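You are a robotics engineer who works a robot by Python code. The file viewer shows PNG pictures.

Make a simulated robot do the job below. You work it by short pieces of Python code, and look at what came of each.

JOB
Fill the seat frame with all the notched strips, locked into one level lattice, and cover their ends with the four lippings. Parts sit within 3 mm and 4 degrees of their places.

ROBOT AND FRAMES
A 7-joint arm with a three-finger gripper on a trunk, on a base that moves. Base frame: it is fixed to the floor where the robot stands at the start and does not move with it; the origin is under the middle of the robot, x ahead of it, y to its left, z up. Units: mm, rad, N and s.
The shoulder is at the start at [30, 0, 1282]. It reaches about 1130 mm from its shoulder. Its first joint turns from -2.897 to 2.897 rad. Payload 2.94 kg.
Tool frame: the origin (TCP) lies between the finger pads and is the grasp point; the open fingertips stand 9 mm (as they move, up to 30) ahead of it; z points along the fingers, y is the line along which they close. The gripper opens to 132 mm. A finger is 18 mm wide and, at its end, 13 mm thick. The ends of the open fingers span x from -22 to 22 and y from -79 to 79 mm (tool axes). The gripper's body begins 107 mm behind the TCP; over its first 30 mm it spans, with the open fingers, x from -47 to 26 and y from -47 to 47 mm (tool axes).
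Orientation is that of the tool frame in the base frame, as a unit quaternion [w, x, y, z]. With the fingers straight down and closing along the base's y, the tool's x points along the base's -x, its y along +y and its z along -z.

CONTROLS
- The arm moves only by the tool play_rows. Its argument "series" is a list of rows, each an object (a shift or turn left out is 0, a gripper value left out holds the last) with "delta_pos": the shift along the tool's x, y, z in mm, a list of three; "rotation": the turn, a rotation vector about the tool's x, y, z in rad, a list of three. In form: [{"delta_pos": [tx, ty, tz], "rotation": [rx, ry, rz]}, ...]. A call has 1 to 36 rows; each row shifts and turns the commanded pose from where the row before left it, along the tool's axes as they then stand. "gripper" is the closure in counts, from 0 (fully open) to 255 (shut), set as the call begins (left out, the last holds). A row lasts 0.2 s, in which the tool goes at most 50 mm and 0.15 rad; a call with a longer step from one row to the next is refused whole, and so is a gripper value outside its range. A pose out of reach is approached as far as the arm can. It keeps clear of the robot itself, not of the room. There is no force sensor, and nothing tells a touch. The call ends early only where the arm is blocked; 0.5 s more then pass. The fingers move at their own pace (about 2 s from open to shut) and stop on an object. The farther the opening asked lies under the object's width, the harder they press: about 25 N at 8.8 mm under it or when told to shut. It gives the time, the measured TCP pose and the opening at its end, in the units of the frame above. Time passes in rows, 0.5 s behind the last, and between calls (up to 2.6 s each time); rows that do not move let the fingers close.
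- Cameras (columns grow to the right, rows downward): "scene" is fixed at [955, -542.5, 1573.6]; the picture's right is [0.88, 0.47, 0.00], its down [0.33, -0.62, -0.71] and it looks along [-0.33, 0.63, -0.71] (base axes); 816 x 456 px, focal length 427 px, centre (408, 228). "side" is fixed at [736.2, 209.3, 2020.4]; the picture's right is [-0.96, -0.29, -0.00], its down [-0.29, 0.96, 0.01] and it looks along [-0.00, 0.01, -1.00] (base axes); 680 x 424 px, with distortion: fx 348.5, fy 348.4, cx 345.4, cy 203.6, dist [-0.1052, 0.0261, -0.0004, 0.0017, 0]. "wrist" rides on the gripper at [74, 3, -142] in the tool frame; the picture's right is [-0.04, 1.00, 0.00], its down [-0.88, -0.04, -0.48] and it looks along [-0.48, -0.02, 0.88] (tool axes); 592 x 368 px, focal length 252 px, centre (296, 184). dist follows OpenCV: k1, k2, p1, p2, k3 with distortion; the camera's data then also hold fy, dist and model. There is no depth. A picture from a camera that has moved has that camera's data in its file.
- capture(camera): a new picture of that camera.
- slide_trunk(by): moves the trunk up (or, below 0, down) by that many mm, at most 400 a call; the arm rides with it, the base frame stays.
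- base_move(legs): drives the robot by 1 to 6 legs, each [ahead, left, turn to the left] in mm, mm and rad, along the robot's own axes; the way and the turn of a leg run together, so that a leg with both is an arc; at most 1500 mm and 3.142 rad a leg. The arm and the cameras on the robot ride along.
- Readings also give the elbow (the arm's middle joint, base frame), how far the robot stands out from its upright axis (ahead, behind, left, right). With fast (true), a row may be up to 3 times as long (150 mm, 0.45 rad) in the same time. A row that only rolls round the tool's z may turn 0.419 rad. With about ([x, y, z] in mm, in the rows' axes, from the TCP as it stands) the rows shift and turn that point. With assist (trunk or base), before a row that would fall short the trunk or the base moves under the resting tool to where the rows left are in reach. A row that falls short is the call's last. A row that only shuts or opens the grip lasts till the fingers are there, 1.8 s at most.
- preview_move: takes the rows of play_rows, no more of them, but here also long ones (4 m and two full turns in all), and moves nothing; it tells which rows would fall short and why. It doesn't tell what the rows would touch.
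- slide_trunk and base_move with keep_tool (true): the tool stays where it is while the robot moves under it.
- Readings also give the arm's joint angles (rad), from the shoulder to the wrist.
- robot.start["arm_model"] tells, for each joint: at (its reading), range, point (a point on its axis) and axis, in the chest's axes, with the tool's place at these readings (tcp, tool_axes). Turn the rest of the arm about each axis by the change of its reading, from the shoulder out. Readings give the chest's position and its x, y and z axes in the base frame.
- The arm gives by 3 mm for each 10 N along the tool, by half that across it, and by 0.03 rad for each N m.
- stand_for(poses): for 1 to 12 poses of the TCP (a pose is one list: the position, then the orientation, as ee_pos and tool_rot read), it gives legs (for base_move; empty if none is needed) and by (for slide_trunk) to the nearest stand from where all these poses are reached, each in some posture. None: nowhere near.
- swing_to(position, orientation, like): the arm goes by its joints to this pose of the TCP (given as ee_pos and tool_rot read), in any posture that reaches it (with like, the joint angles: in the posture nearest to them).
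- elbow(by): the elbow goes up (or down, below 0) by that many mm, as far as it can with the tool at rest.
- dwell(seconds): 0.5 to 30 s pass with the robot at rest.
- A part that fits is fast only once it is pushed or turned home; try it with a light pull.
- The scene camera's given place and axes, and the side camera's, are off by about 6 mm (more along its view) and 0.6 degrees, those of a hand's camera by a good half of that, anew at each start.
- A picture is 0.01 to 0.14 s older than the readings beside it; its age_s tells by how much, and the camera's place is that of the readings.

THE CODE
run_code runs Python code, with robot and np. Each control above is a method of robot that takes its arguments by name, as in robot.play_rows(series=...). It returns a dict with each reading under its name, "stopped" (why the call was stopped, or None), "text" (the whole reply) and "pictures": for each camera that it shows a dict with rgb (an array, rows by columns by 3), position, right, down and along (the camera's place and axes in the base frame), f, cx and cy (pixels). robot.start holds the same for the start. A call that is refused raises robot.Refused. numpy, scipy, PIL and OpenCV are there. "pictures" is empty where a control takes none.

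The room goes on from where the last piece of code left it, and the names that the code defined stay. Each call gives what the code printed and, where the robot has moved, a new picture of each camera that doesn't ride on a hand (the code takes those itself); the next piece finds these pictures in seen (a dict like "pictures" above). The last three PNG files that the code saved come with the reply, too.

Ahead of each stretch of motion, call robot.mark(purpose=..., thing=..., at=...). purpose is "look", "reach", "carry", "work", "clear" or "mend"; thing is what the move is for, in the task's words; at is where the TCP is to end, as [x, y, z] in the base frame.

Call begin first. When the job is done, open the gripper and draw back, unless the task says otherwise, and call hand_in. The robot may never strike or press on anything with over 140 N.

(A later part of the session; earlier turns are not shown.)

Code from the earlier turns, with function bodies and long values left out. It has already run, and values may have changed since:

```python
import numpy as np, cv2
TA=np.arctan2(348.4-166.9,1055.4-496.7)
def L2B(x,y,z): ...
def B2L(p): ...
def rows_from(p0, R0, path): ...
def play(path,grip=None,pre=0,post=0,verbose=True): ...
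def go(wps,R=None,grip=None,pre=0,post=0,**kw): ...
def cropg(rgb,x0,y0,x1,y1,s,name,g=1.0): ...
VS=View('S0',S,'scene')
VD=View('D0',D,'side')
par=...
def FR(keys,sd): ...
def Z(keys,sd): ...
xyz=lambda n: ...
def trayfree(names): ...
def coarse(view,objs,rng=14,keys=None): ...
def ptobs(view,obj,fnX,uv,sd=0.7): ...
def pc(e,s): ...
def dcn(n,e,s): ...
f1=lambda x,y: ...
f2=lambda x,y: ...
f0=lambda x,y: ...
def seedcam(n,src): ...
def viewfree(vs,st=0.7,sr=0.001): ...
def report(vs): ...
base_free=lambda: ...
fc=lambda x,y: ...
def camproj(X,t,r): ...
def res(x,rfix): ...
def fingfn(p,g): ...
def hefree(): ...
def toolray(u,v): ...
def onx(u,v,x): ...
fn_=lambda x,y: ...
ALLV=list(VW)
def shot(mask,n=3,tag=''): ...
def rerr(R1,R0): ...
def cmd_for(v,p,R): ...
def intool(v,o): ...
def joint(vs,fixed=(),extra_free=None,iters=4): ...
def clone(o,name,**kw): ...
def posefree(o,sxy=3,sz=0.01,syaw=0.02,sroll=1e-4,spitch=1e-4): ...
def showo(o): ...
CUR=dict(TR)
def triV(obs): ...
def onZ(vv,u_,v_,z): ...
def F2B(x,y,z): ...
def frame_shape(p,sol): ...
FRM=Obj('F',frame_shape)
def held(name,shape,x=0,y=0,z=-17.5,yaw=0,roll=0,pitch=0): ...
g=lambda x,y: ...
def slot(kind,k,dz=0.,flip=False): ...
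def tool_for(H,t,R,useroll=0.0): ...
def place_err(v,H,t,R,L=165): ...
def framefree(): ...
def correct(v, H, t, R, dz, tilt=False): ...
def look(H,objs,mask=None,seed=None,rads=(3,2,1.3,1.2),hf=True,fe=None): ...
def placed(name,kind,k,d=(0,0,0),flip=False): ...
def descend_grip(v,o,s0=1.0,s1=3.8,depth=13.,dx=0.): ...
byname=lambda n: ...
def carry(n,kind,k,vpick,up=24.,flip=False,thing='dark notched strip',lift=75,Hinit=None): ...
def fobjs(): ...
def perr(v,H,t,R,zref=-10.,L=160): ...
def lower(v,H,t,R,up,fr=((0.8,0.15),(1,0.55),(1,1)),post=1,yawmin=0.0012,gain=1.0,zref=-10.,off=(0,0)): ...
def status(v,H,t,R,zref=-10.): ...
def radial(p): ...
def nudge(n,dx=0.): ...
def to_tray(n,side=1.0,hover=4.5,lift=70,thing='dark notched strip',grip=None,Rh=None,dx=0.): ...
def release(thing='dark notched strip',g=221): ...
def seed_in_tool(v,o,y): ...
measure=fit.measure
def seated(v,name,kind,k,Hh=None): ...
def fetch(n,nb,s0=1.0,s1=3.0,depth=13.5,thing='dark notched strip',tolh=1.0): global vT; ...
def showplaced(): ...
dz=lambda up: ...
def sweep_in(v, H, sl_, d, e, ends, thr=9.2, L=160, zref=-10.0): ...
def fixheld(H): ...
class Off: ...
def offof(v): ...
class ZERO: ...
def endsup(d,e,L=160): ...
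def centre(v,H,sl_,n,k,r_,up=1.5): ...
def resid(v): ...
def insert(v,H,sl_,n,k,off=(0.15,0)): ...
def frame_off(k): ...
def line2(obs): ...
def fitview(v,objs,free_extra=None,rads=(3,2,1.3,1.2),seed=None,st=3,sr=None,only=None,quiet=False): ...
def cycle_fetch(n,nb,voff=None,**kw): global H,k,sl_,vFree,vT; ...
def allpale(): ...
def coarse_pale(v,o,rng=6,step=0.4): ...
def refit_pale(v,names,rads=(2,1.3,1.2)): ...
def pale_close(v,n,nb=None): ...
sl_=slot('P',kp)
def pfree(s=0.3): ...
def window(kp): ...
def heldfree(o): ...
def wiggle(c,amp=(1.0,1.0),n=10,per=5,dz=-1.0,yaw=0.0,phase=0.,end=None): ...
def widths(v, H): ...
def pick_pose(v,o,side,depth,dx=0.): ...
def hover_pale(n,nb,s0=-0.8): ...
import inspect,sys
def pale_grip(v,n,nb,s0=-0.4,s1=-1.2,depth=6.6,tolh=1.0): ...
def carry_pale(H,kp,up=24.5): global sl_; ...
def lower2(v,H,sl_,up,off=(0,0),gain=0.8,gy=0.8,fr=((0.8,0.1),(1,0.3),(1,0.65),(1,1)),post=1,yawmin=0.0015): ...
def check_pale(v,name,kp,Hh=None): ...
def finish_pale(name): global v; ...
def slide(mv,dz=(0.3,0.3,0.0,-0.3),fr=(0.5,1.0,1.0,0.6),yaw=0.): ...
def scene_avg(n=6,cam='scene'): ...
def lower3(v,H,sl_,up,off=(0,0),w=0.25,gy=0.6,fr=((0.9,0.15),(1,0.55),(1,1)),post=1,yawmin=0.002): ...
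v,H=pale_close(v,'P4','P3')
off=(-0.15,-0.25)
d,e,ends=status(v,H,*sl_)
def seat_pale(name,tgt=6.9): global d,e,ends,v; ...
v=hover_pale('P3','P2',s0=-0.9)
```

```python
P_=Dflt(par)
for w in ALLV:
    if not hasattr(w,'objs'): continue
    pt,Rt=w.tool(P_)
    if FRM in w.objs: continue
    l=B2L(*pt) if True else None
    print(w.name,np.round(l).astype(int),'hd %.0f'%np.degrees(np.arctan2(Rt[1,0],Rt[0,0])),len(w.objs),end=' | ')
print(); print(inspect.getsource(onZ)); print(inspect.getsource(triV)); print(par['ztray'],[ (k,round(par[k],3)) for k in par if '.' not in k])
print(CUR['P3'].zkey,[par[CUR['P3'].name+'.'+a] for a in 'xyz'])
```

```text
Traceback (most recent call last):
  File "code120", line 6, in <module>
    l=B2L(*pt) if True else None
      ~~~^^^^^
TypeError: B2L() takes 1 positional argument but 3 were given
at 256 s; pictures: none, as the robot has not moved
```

```python
for w in ALLV:
    if not hasattr(w,'objs'): continue
    pt,Rt=w.tool(P_)
    if FRM in w.objs: continue
    l=B2L(pt)
    print(w.name,np.round(l).astype(int),'hd %.0f'%np.degrees(np.arctan2(Rt[1,0],Rt[0,0])),len(w.objs),end=' | ')
print(); print(par['ztray'],[ (k,round(par[k],3)) for k in par if '.' not in k])
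print(CUR['P3'].zkey,[par[CUR['P3'].name+'.'+a] for a in 'xyz'])
```

```text
w4 [ 875 -270  830] hd -72 16 | w5 [ 874 -267  802] hd -72 16 | w20 [ 903 -267  825] hd -71 15 | w21 [ 907 -268  817] hd -71 15 | w22 [ 903 -269  803] hd -71 15 | w27 [ 935 -270  820] hd -72 14 | w28 [ 933 -267  816] hd -72 14 | w29 [ 927 -268  800] hd -72 14 | w42 [ 960 -271  820] hd -72 13 | w43 [ 958 -266  802] hd -72 13 | w49 [ 988 -267  817] hd -72 12 | w50 [ 991 -267  818] hd -72 12 | w51 [ 987 -268  801] hd -72 12 | w59 [1017 -267  818] hd -72 11 | w60 [1018 -268  801] hd -72 11 | w66 [1047 -265  819] hd -71 10 | w67 [1050 -267  818] hd -71 10 | w68 [1048 -268  801] hd -72 10 | w73 [1080 -267  821] hd -73 9 | w74 [1076 -268  801] hd -72 9 | w82 [ 840 -248  820] hd -72 8 | w83 [ 843 -248  818] hd -72 8 | w84 [ 845 -249  807] hd -71 8 | w85 [ 846 -250  809] hd -71 8 | w95 [ 813 -249  818] hd -71 7 | w96 [ 813 -248  816] hd -71 7 | w97 [ 822 -247  819] hd -71 7 | w98 [ 820 -249  819] hd -71 7 | w99 [ 819 -249  809] hd -72 7 | w100 [ 819 -248  809] hd -72 7 | w107 [ 789 -226  818] hd -71 6 | w108 [ 789 -224  809] hd -71 6 | w109 [ 789 -225  809] hd -71 6 | w116 [ 758 -248  819] hd -71 5 | w117 [ 760 -250  818] hd -72 5 | w118 [ 760 -249  808] hd -71 5 | w119 [ 760 -248  808] hd -71 5 | w125 [ 731 -250  820] hd -72 4 | w126 [ 729 -247  810] hd -72 4 | w127 [ 729 -248  809] hd -72 4 | w133 [ 699 -237  821] hd -72 3 | 
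784.3703696558421 [('w', 13.618), ('pw', 13.785), ('h', 19.757), ('dhn', 10.101), ('dnw', 15.075), ('de', 12.622), ('dht', 9.812), ('dp', 32.001), ('dL0', 347.234), ('dLs', 7.337), ('pL', 321.316), ('phn', 9.372), ('pnw', 15.125), ('pe', 12.106), ('pht', 9.317), ('pp', 34.965), ('poff', 0.032), ('ztray', 784.37), ('Di', 150.41), ('Do', 189.704), ('Wi', 150.195), ('Wo', 189.811), ('sl', 0.106), ('Wp', 161.746), ('Dp', 161.542), ('FH', 44.953), ('pkd', 10.064), ('pkw', 15.09), ('pkw2', 15.041)]
ztray [744.7491841000013, -28.58492243323856, 0.00021903763052416153]
at 256 s; pictures: none, as the robot has not moved
```

```python
w4=byname('w4'); cropg(w4.img,0,200,592,368,2,'a.png',g=1.3)
Sd=scene_avg(8,'side'); cropg(Sd,270,80,420,220,8,'b.png',g=1.3)
S=scene_avg(8); cropg(S,340,215,570,385,6,'c.png',g=1.2)
```

```text
at 256 s; pictures: a.png, b.png, c.png
```

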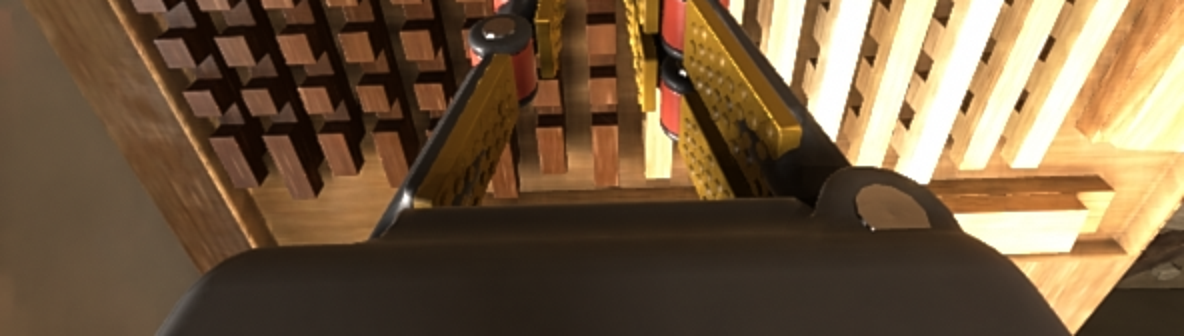

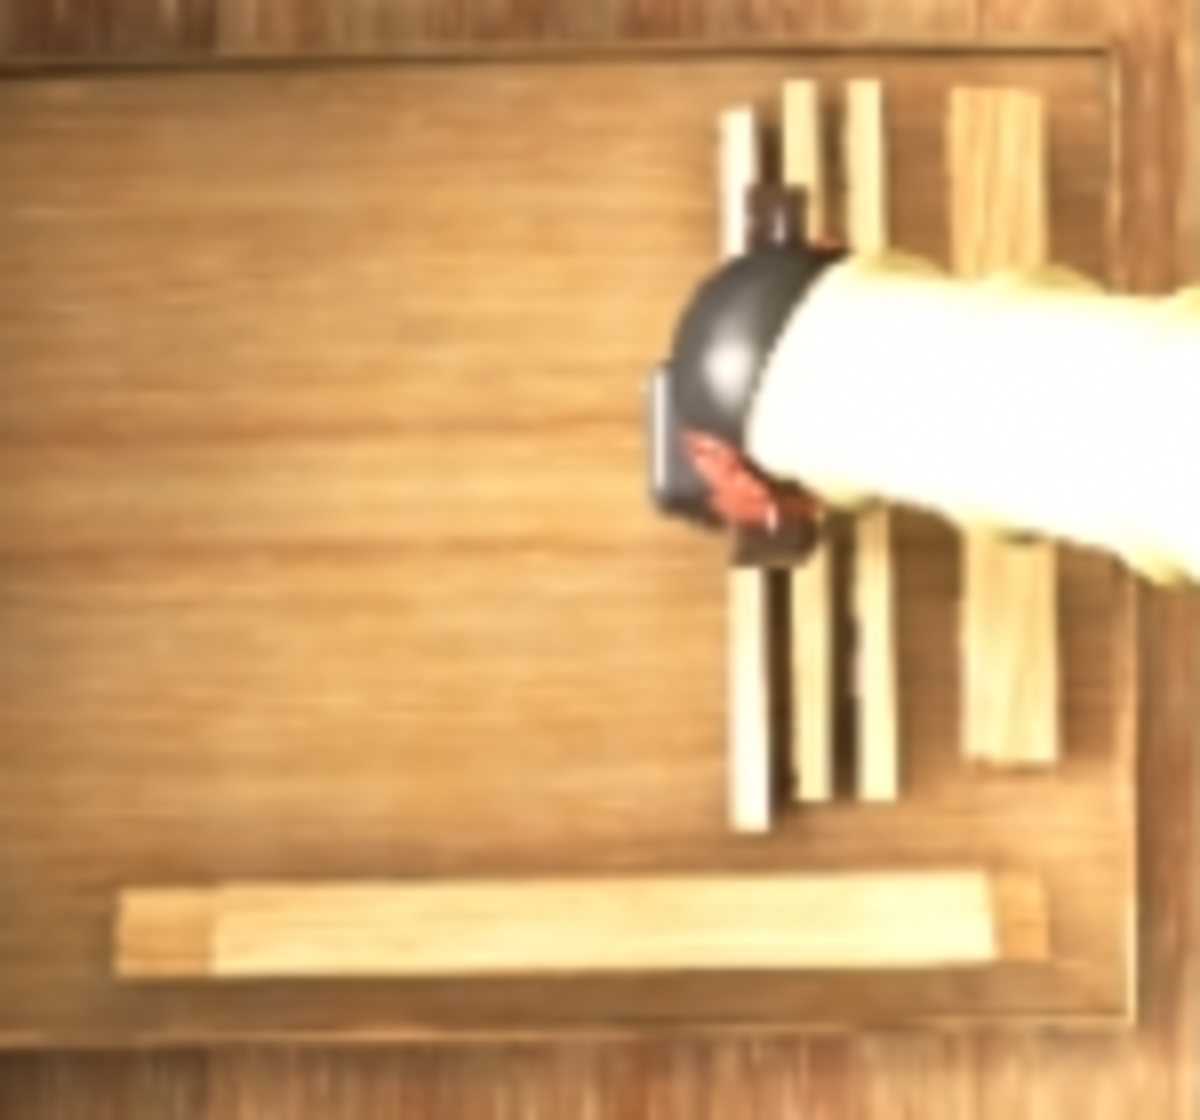

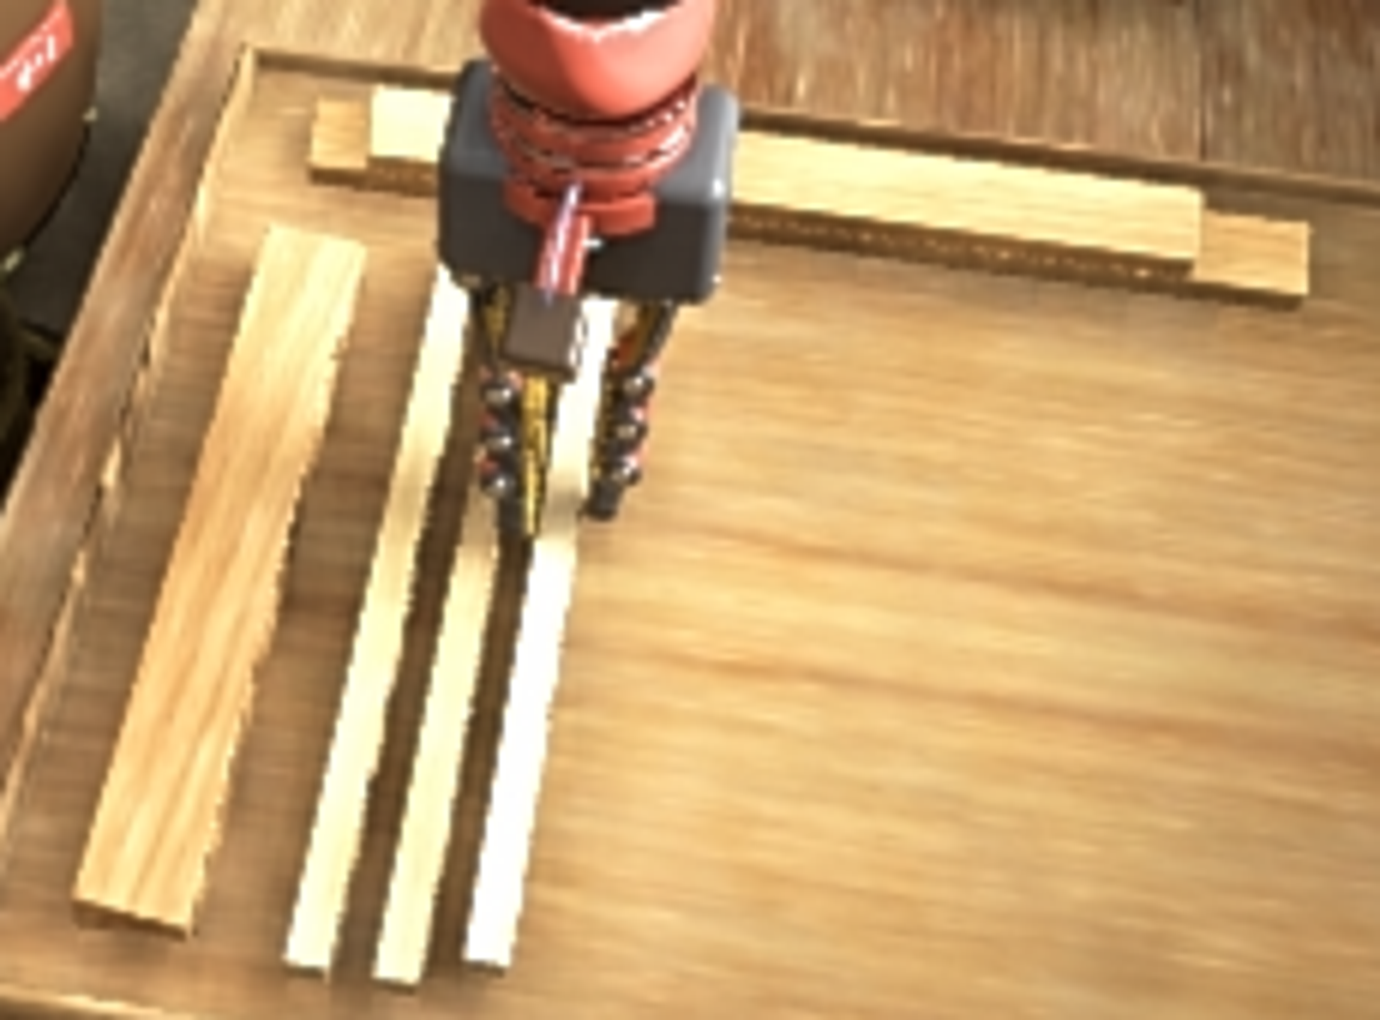

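```python
def lip_shape(k):
    def f(p,sol):
        L,W,T,s1,s2=p[k+'L'],p[k+'W'],p['lT'],p[k+'s1'],p[k+'s2']; h=W/2
        q=[(-L/2-s2*h,-h),(L/2-s1*h,-h),(L/2+s1*h,h),(-L/2+s2*h,h)]
        if sol: return [prism(q,-T,0)]
        a=np.c_[np.array(q),np.zeros(4)]; b=a+[0,0,-T]
        return np.concatenate([np.stack([a,np.roll(a,-1,0)],1),np.stack([b,np.roll(b,-1,0)],1),np.stack([a,b],1)])
    return f
LIP={}
cB=L2B(585,-268,0)
for k,(x,y,z,yw,L,s1,s2) in dict(LB=(743.5,183.4,789,TA,344,.105,-.105),LF=(753.3,188,777,TA,415.6,.105,-.105),L1=(cB[0],cB[1],789,TA-np.pi/2,302.4,.105,.105),L2=(cB[0],cB[1],777,TA-np.pi/2,302.4,-.105,-.105)).items():
    LIP[k]=Obj('t'+k,lip_shape(k)); par.update({'t'+k+'.x':x,'t'+k+'.y':y,'t'+k+'.z':z,'t'+k+'.yaw':yw,'t'+k+'.roll':0.,'t'+k+'.pitch':0.,k+'L':L,k+'W':39.6,k+'s1':s1,k+'s2':s2})
par['lT']=12.
print(TA)
overlay(par,v,list(CUR.values())+list(LIP.values()),'a.png',s=2.4,gamma=1.5)
w=byname('w99'); overlay(par,w,w.objs+list(LIP.values()),'b.png',s=2.4,gamma=1.5)
overlay(par,VS,list(LIP.values()),'c.png',s=5,roi=(340,215,570,385))
```

```text
0.3141064311096855
at 256 s; pictures: a.png, b.png, c.png
```

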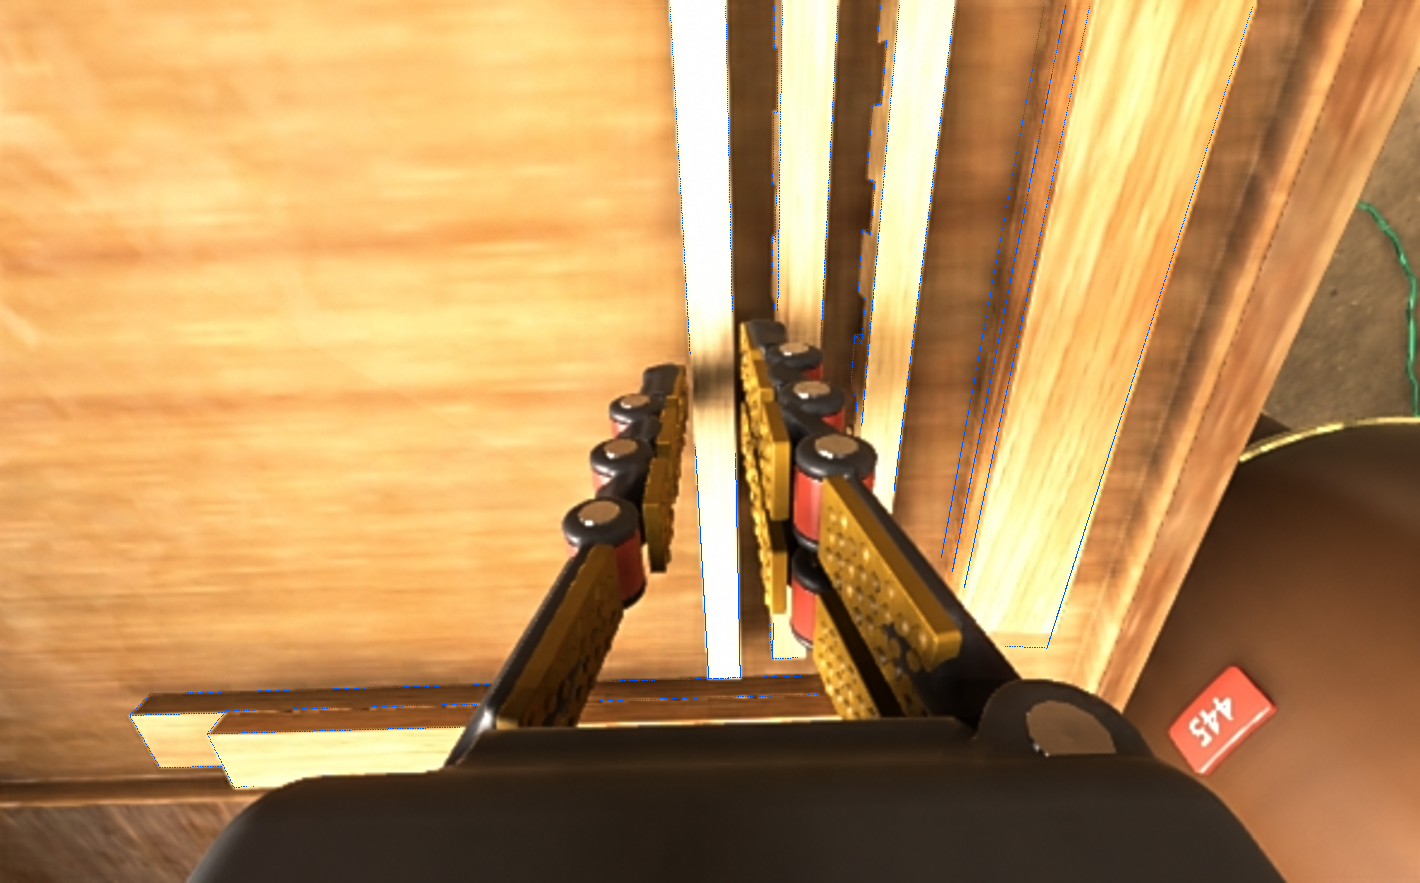

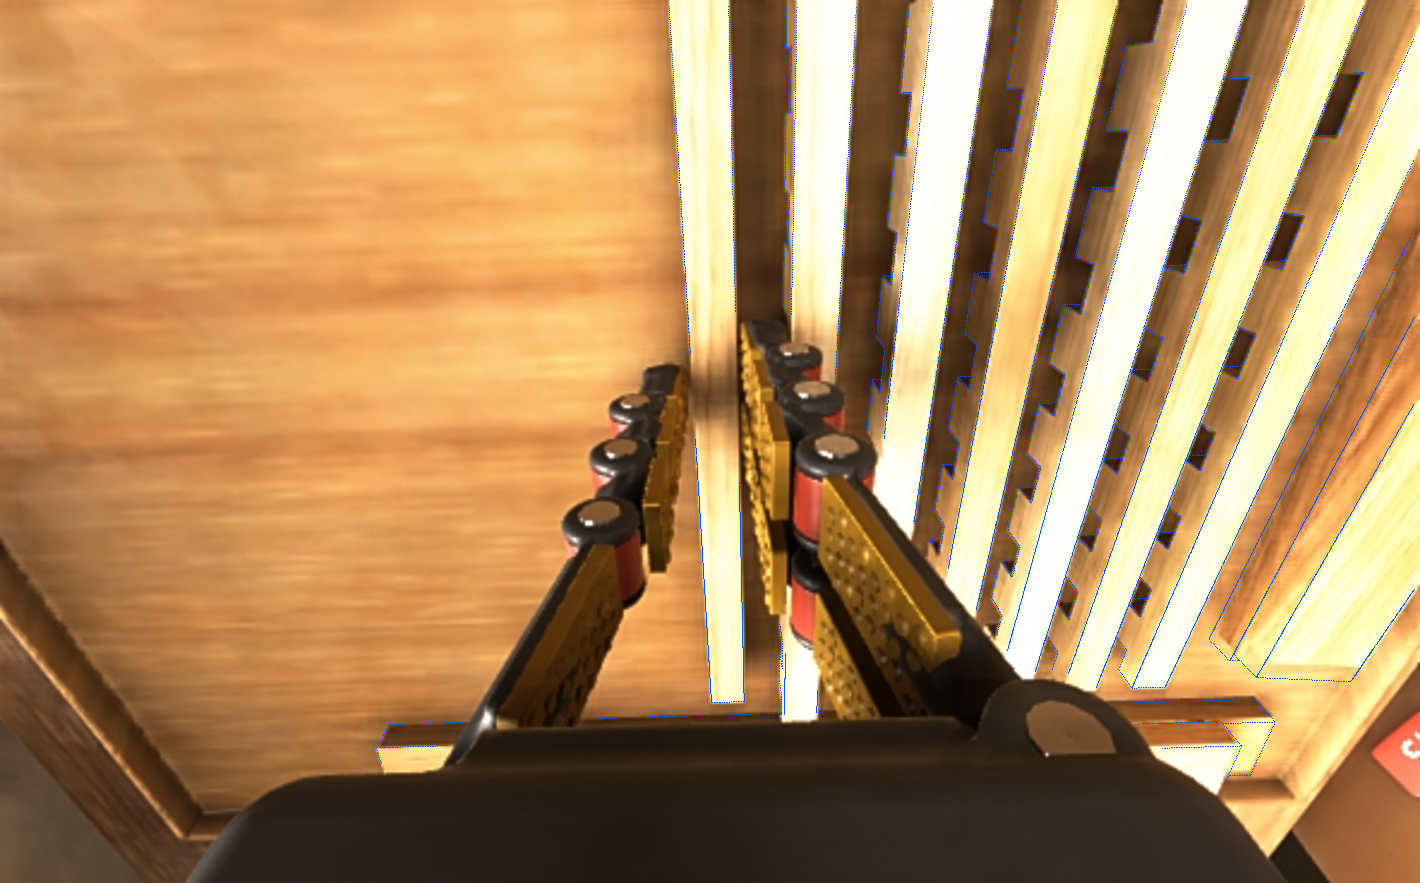

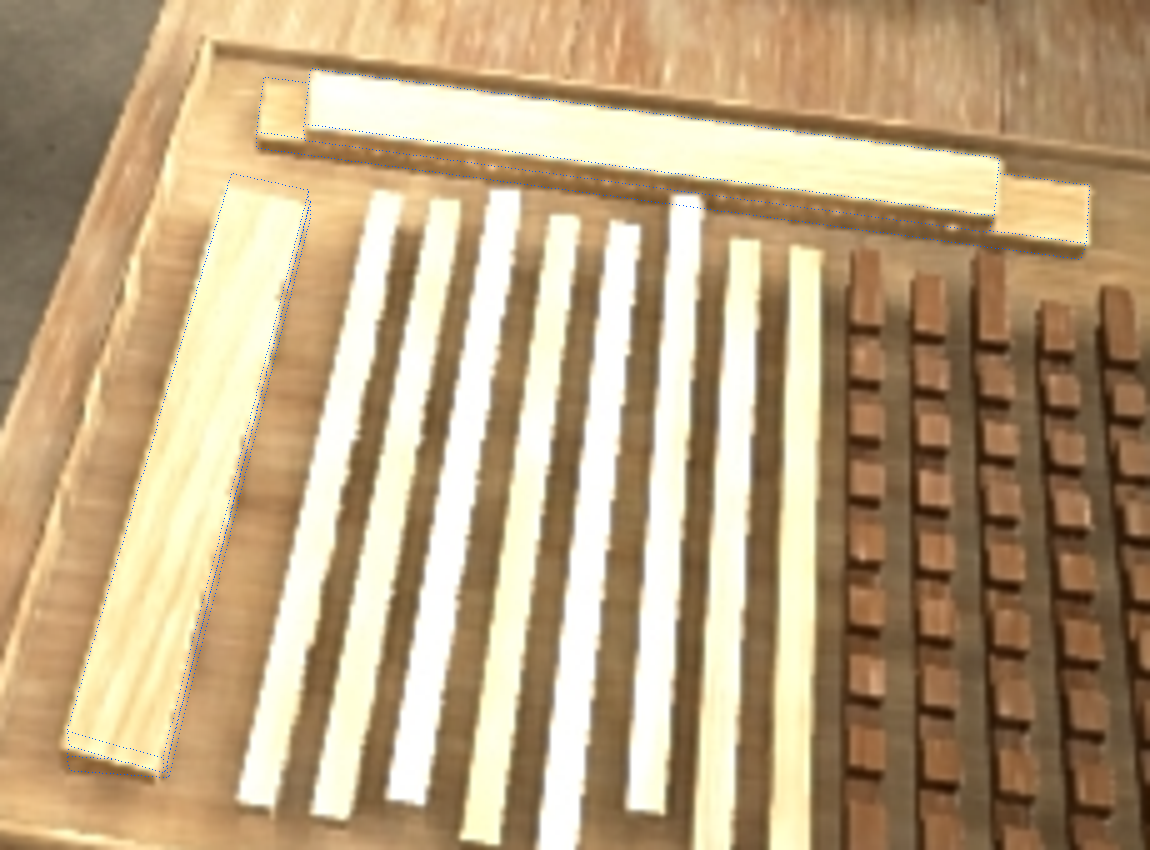

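```python
def shift(o,dx,dy=0):
    yw=par[o.name+'.yaw']; par[o.name+'.x']+=dx*np.cos(yw)-dy*np.sin(yw); par[o.name+'.y']+=dx*np.sin(yw)+dy*np.cos(yw)
shift(LIP['L1'],10.5); shift(LIP['L2'],4)
LV=[byname(n) for n in 'w4 w5 w20 w27 w42 w49 w59 w66 w73 w82 w85 w97 w99 w107 w108 w116 w119 w125 w126 w133'.split()]
lips=list(LIP.values())
def lipfree(s=5):
    f={'lT':(12,1.)}
    for k,o in LIP.items():
        f.update(posefree(o,s,1.5,0.01)); f.update({k+'L':(par[k+'L'],3),k+'W':(39.6,1.5),k+'s1':(par[k+'s1'],0.02),k+'s2':(par[k+'s2'],0.02)})
    return f
def tie(fn,keys=None): return dict(fn=lambda p,g:np.atleast_1d(fn(p)))
ties=[tie(lambda p:np.array([(p['tLB.z']-p['tLF.z']-p['lT'])/0.05,(p['tL1.z']-p['tL2.z']-p['lT'])/0.05,(p['tLF.z']-p['tL2.z'])/0.1,(p['tLF.z']-p['lT']-(p['ztray']-p['h']))/0.3]))]
fr=lipfree()
for rad in (4,3,2,1.4):
    G=[]
    for w in LV: G+=measure(Dflt(par),w,w.objs+lips,rad=rad,only=lips)
    for w in (VS,VD): G+=measure(Dflt(par),w,lips,rad=min(rad,1.5))
    sd,k,s=solve(par,G,fr,iters=2,sig=0.25*max(1,rad/1.5),extra=ties); print(rad,k,s)
for k,o in LIP.items(): print(k,B2L(o.pose(Dflt(par))[0]).round(2),'yaw %.4f'%(par[o.name+'.yaw']-TA),[ (round(par[k+a],3),round(sd[k+a],3)) for a in ('L','W','s1','s2')])
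print(par['lT'])
overlay(par,v,list(CUR.values())+lips,'a.png',s=2.4,gamma=1.5)
w=byname('w108'); overlay(par,w,w.objs+lips,'b.png',s=8,gamma=1.5,roi=(420,220,592,340))
overlay(par,VS,lips,'c.png',s=5,roi=(340,215,570,385))
```

```text
4 12670 0.5409471960991437
3 11658 0.36216045205330166
2 11060 0.32771530214733574
1.4 10914 0.3123112646060138
LB [764.83 -54.96 788.09] yaw 0.0080 [(344.112, np.float64(0.262)), (39.595, np.float64(0.077)), (0.131, np.float64(0.01)), (-0.12, np.float64(0.006))]
LF [775.15 -54.56 776.16] yaw 0.0075 [(415.871, np.float64(0.21)), (39.481, np.float64(0.123)), (0.128, np.float64(0.006)), (-0.096, np.float64(0.006))]
L1 [ 582.94 -274.52  787.68] yaw -1.5666 [(300.987, np.float64(0.4)), (39.524, np.float64(0.019)), (0.104, np.float64(0.018)), (0.106, np.float64(0.006))]
L2 [ 581.68 -270.44  775.86] yaw -1.5712 [(301.963, np.float64(0.954)), (39.46, np.float64(1.483)), (-0.101, np.float64(0.019)), (-0.104, np.float64(0.02))]
11.902601956576214
at 256 s; pictures: a.png, b.png, c.png
```

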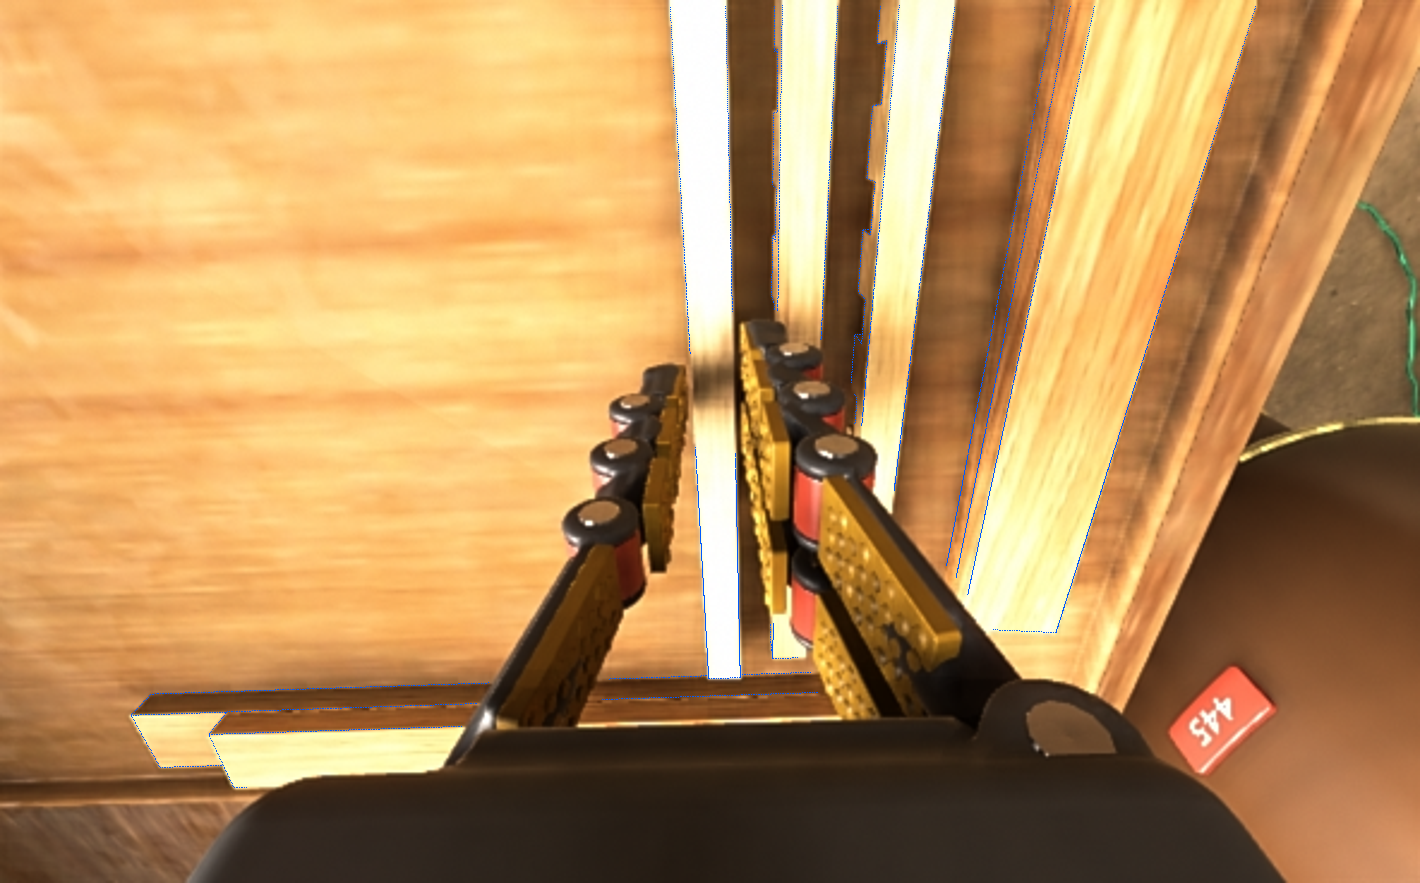

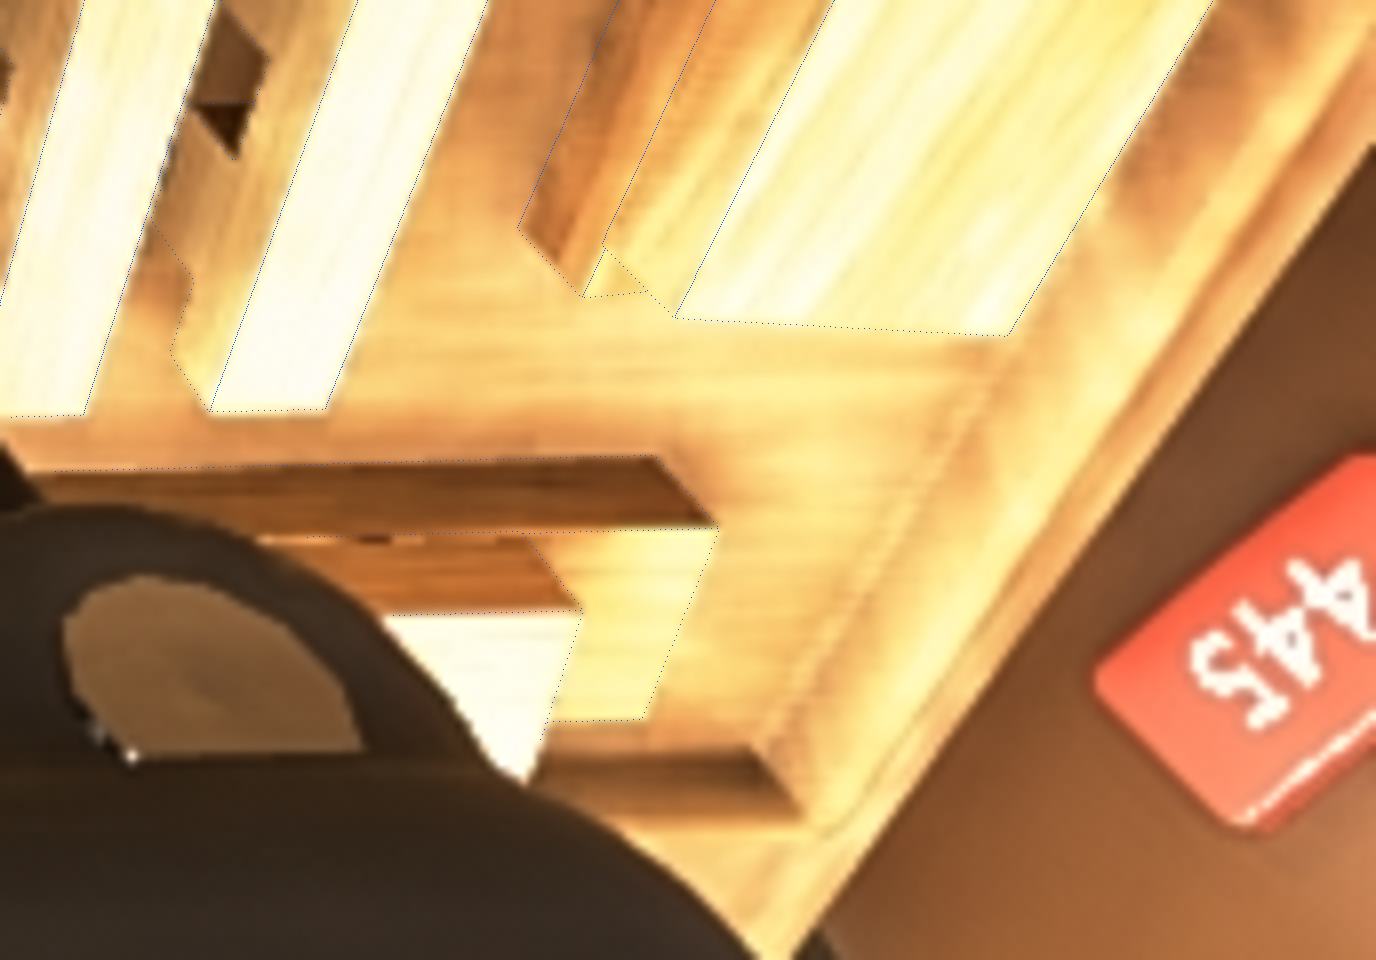

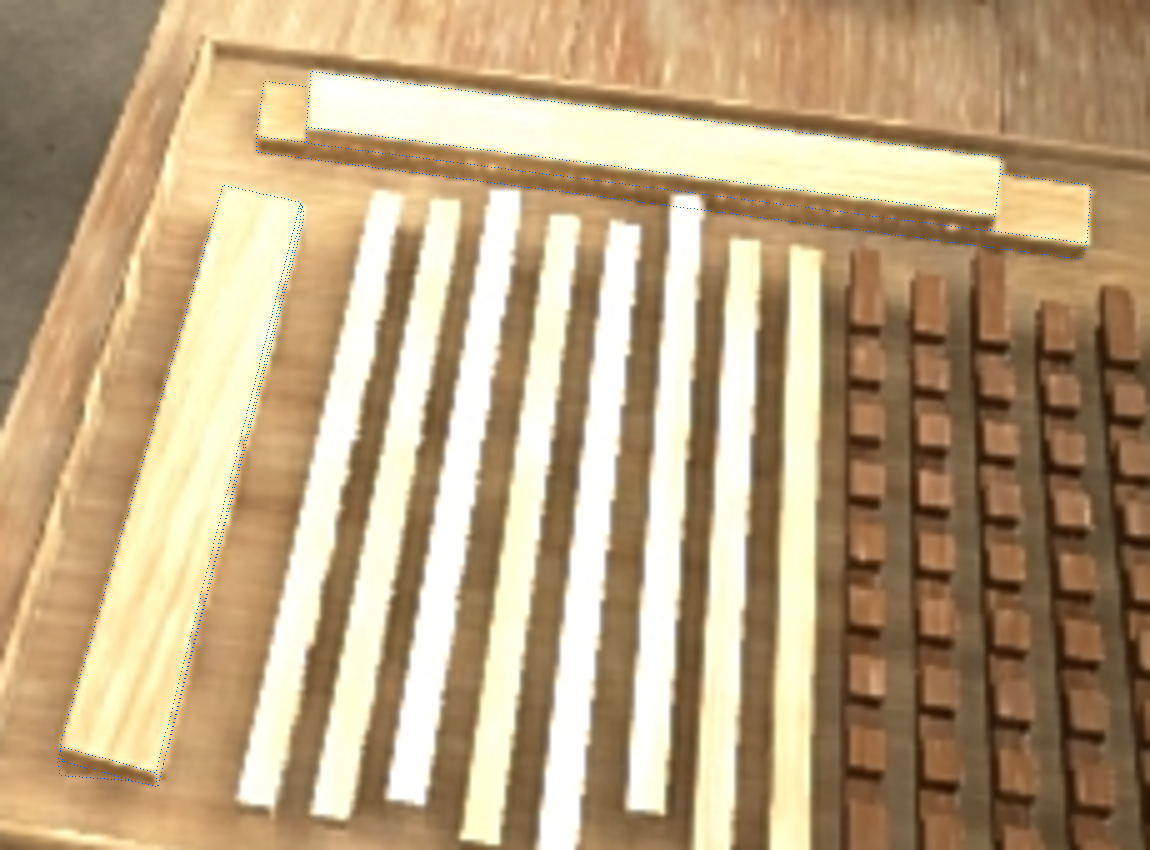

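```python
for k in LIP:
    for a_ in ('s1','s2'): par[k+a_]=0.106*np.sign(par[k+a_])
par['L2W']=39.55
CUR.update(LIP)
refit_pale(v,['P3','P2']); a,e=intool(v,CUR['P3']); print(a,e,intool(v,CUR['P2']))
v,a,e=pale_grip(v,'P3','P2',s0=-0.9,s1=-2.2,depth=6.3,tolh=0.8)
overlay(par,v,list(CUR.values()),'a.png',s=2)
```

```text
w133 n 1626 rms 0.239 true-given [ 0.33 -0.16  1.52] [-0.0007 -0.0003  0.0006] true-cmd [-1.17 -0.27  1.45] [ 0.0022  0.0001 -0.0004]
[ 20.71988373   0.42942432 -36.46366924] [0.00036425 0.00075653 0.00030496] (array([ 31.77901177, -27.37850622, -36.48093802]), array([0.00047335, 0.0007545 , 0.00030713]))
rows 3 t 257.0 stopped None pos [737.9, -9.9, 817.2] err [-2.4 -0.7  0.4] rot err [0.0026 0.0028 0.    ] gap 17.3
w134 n 1667 rms 0.258 true-given [ 0.55 -0.04 -0.11] [ 0.0004 -0.0006  0.0013] true-cmd [-0.73 -0.35  1.74] [ 0.0015 -0.0001 -0.    ]
  hover2 [ 19.74  -1.08 -34.22] [0.     0.0015 0.0004]
rows 3 t 258.0 stopped None pos [740.0, -9.0, 806.9] err [-1.3 -0.3 -0.7] rot err [0.0026 0.0028 0.    ] gap 17.3
w135 n 1714 rms 0.389 true-given [-0.77  0.1   1.42] [ 0.0009 -0.0009  0.002 ] true-cmd [-0.91 -1.37  1.16] [0.0032 0.0005 0.0001]
w135 n 1674 rms 0.236 true-given [-0.4   0.02  1.9 ] [-0.0006 -0.0013  0.0017] true-cmd [-0.54 -1.45  1.65] [ 0.0017  0.0001 -0.0002]
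  astride [ 18.69  -1.4  -24.93] [0.0006 0.0012 0.0005]
at 258 s; pictures: scene, side, a.png
```

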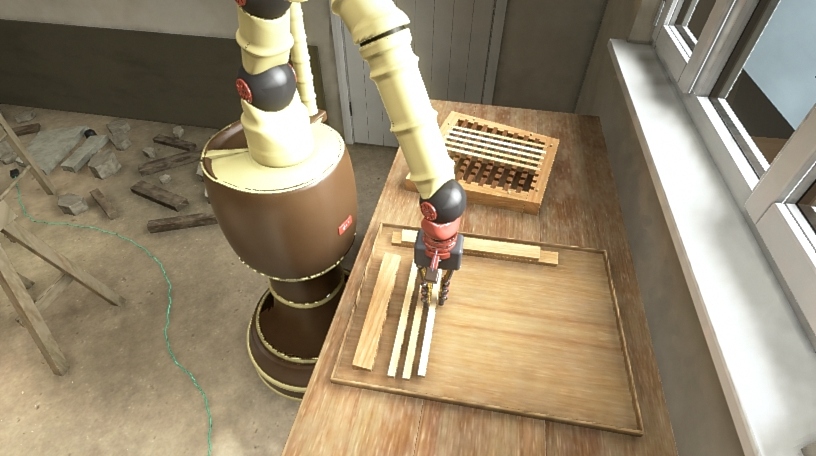

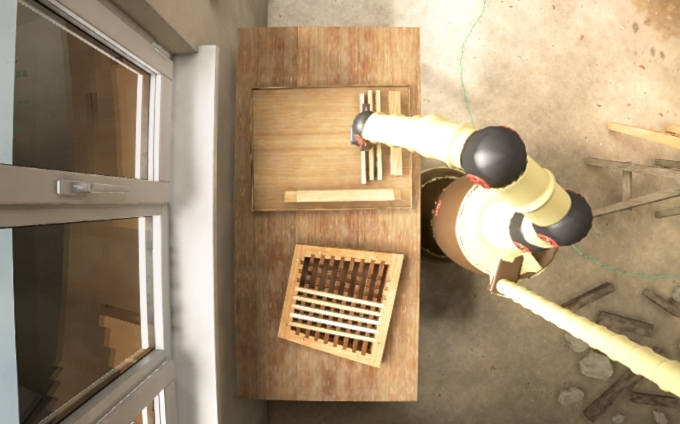

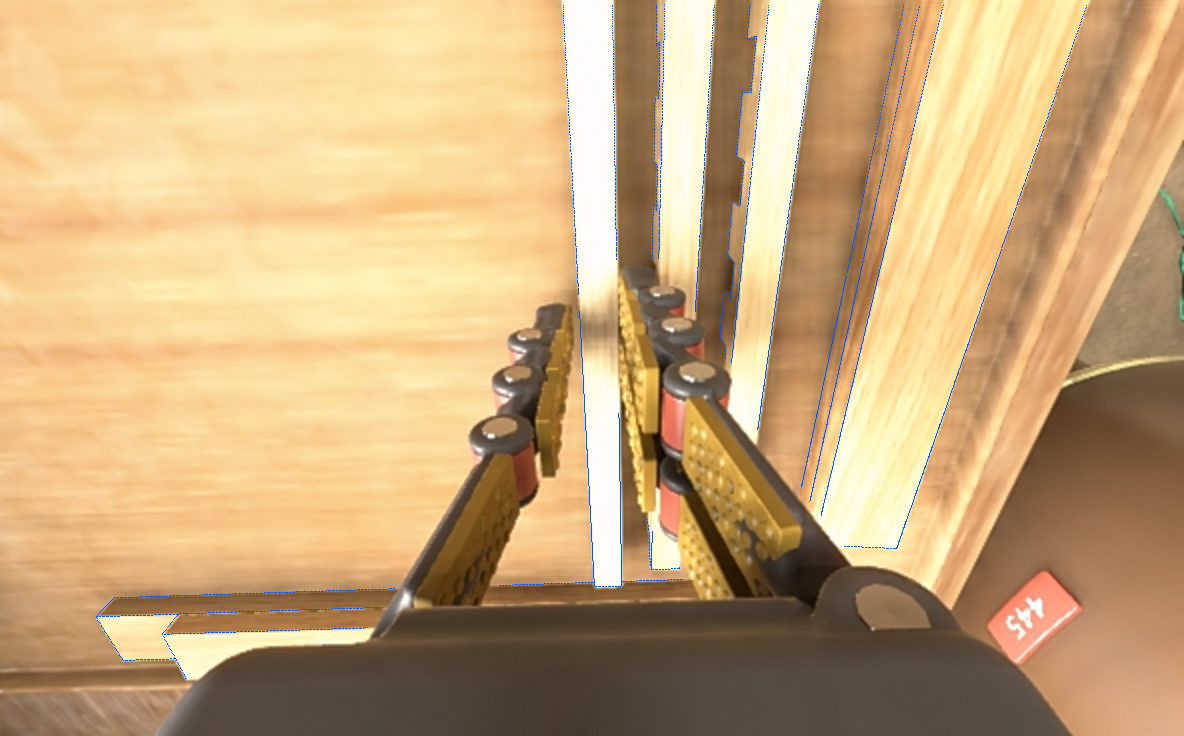

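```python
v,H=pale_close(v,'P3','P2'); print([ (n,B2L(o.pose(Dflt(par))[0]).round(1)) for n,o in CUR.items() if n[0]=='P']); CUR.pop('P3'); kp=2
vF=Off((-0.5,-0.5,0.9),(0.003,0.001,0.001))
v,d,e,ends=carry_pale(H,kp)
overlay(par,v,fobjs()+[H],'a.png',s=2)
off=(-0.2,-0.15); TYP=np.array([-0.6,-0.9,0.8])
if abs(d[0])<2.5 and np.abs(ends).max()<3.5:
    lower3(v,H,sl_,11.8,off=off,gy=0.55)
    v=look(H,fobjs()); d,e,ends=status(v,H,*sl_)
```

```text
rows 1 t 259.0 stopped None pos [740.9, -9.0, 806.8] err [-0.4 -0.3 -0.8] rot err [ 0.0009  0.004  -0.0028] gap 14.2
w136 n 1748 rms 0.233 true-given [ 0.39 -0.04  1.27] [-0.0009 -0.0007  0.0006] true-cmd [-0.08 -0.67  1.74] [ 0.0017  0.001  -0.0004]
  gripped [ 19.63   0.27 -25.02] [0.0011 0.0009 0.0014]
[('P1', array([ 642.6, -269.5,  784.4])), ('P2', array([ 671.6, -269.3,  784.4])), ('P3', array([ 702.4, -257.6,  784.4]))]
rows 21 t 264.2 stopped None pos [639.3, 500.5, 852.2] err [-2.3 -0.1  0.7] rot err [ 0.003  -0.0001 -0.0005] gap 14.2
w137 n 3259 rms 0.212 true-given [-0.86 -0.44  0.23] [ 0.0001  0.0009 -0.0016] true-cmd [-1.56 -0.89  1.3 ] [ 0.006   0.0024 -0.0004]
  in hand [ 19.63   0.22 -25.02] [0.0014 0.0009 0.    ] q [-0.735, 0.302, 0.637, 1.578, 0.002, 0.621, -2.496]
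  >> along -1.13 across -0.25 up 24.88 ends [-0.41 -0.09] endsup [24.71 25.05] yaw -0.0010 roll 0.0031
  dp [  0.2   0.2 -12.7]
rows 4 t 265.2 stopped None pos [640.5, 499.1, 839.4] err [-1.3 -1.7  0.6] rot err [ 0.0029  0.0019 -0.0005] gap 14.2
w138 n 3264 rms 0.207 true-given [ 0.03 -0.88  0.43] [0.0009 0.0015 0.0004] true-cmd [-0.41 -2.03  2.47] [ 0.005   0.0038 -0.0006]
  in hand [ 19.63   0.19 -25.02] [0.0016 0.0009 0.    ] q [-0.731, 0.319, 0.646, 1.569, 0.002, 0.602, -2.499]
  >> along 0.07 across -1.37 up 13.32 ends [-1.55 -1.2 ] endsup [12.91 13.73] yaw -0.0011 roll 0.0023
at 265 s; pictures: scene, side, a.png
```

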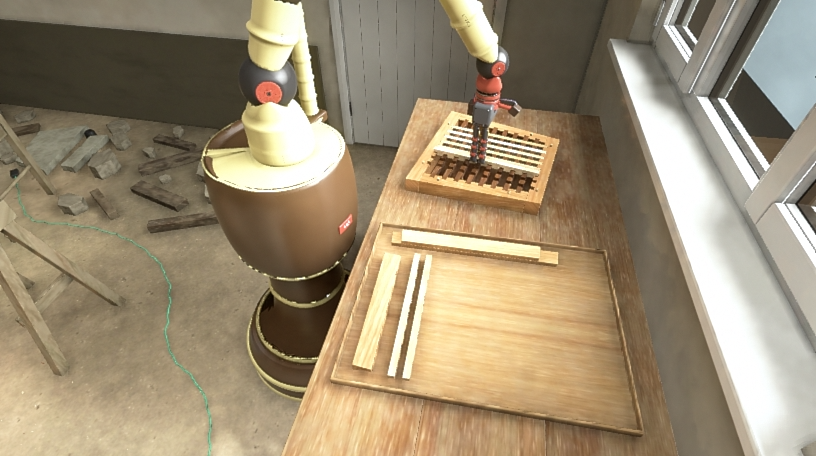

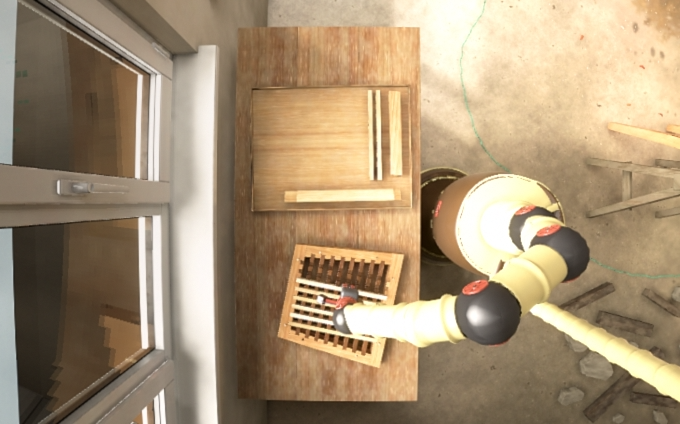

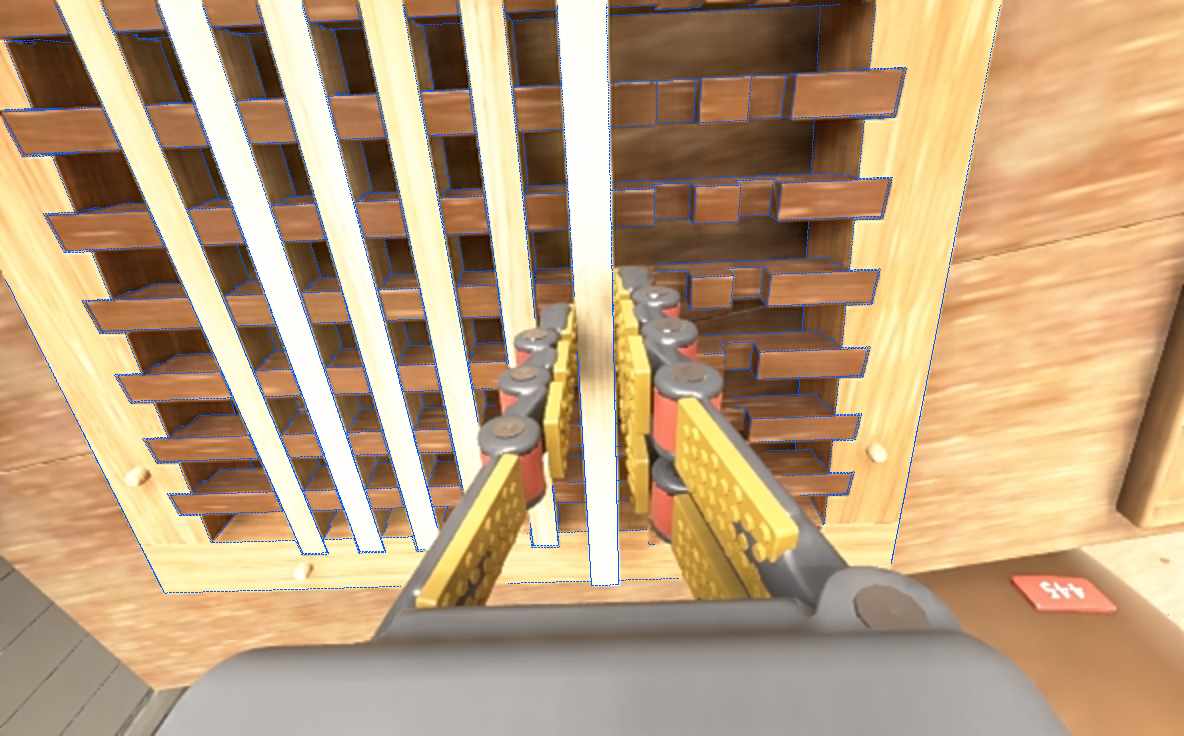

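```python
off=(-0.2,-0.45)
print(seat_pale('P3',tgt=7.0))
```

```text
rows 4 t 266.1 stopped None pos [640.2, 499.5, 836.7] err [-1.3 -2.1  4.2] rot err [ 0.003  -0.0001 -0.0005] gap 14.2
w139 n 3409 rms 0.202 true-given [ 0.06 -0.18  0.39] [ 0.0011  0.0019 -0.001 ] true-cmd [-0.53 -1.25  3.4 ] [ 0.0051  0.0035 -0.0006]
  in hand [ 19.63   0.22 -25.02] [ 0.0011  0.0009 -0.    ] q [-0.735, 0.33, 0.648, 1.562, 0.0, 0.595, -2.494]
  >> along -0.21 across 0.27 up 7.93 ends [0.03 0.52] endsup [7.57 8.29] yaw -0.0015 roll 0.0023
rows 1 t 267.1 stopped None pos [641.8, 500.0, 833.6] err [ 0.3 -1.6  1.1] rot err [0.0009 0.0018 0.0015] gap 17.4
w140 n 3189 rms 0.203 true-given [-0.08  0.77 -0.01] [ 0.0002  0.0003 -0.0006] true-cmd [-0.44 -0.52  2.09] [0.0043 0.0031 0.0002]
w140 n 3275 rms 0.194 true-given [-0.08  0.76 -0.01] [ 0.0002  0.0003 -0.0006] true-cmd [-0.44 -0.52  2.09] [0.0043 0.0031 0.0003]
  placed P3 [0.29, 1.3952, 0.0003, -0.0102] across -0.27
True
at 267 s; pictures: scene, side, b.png, a.png
```

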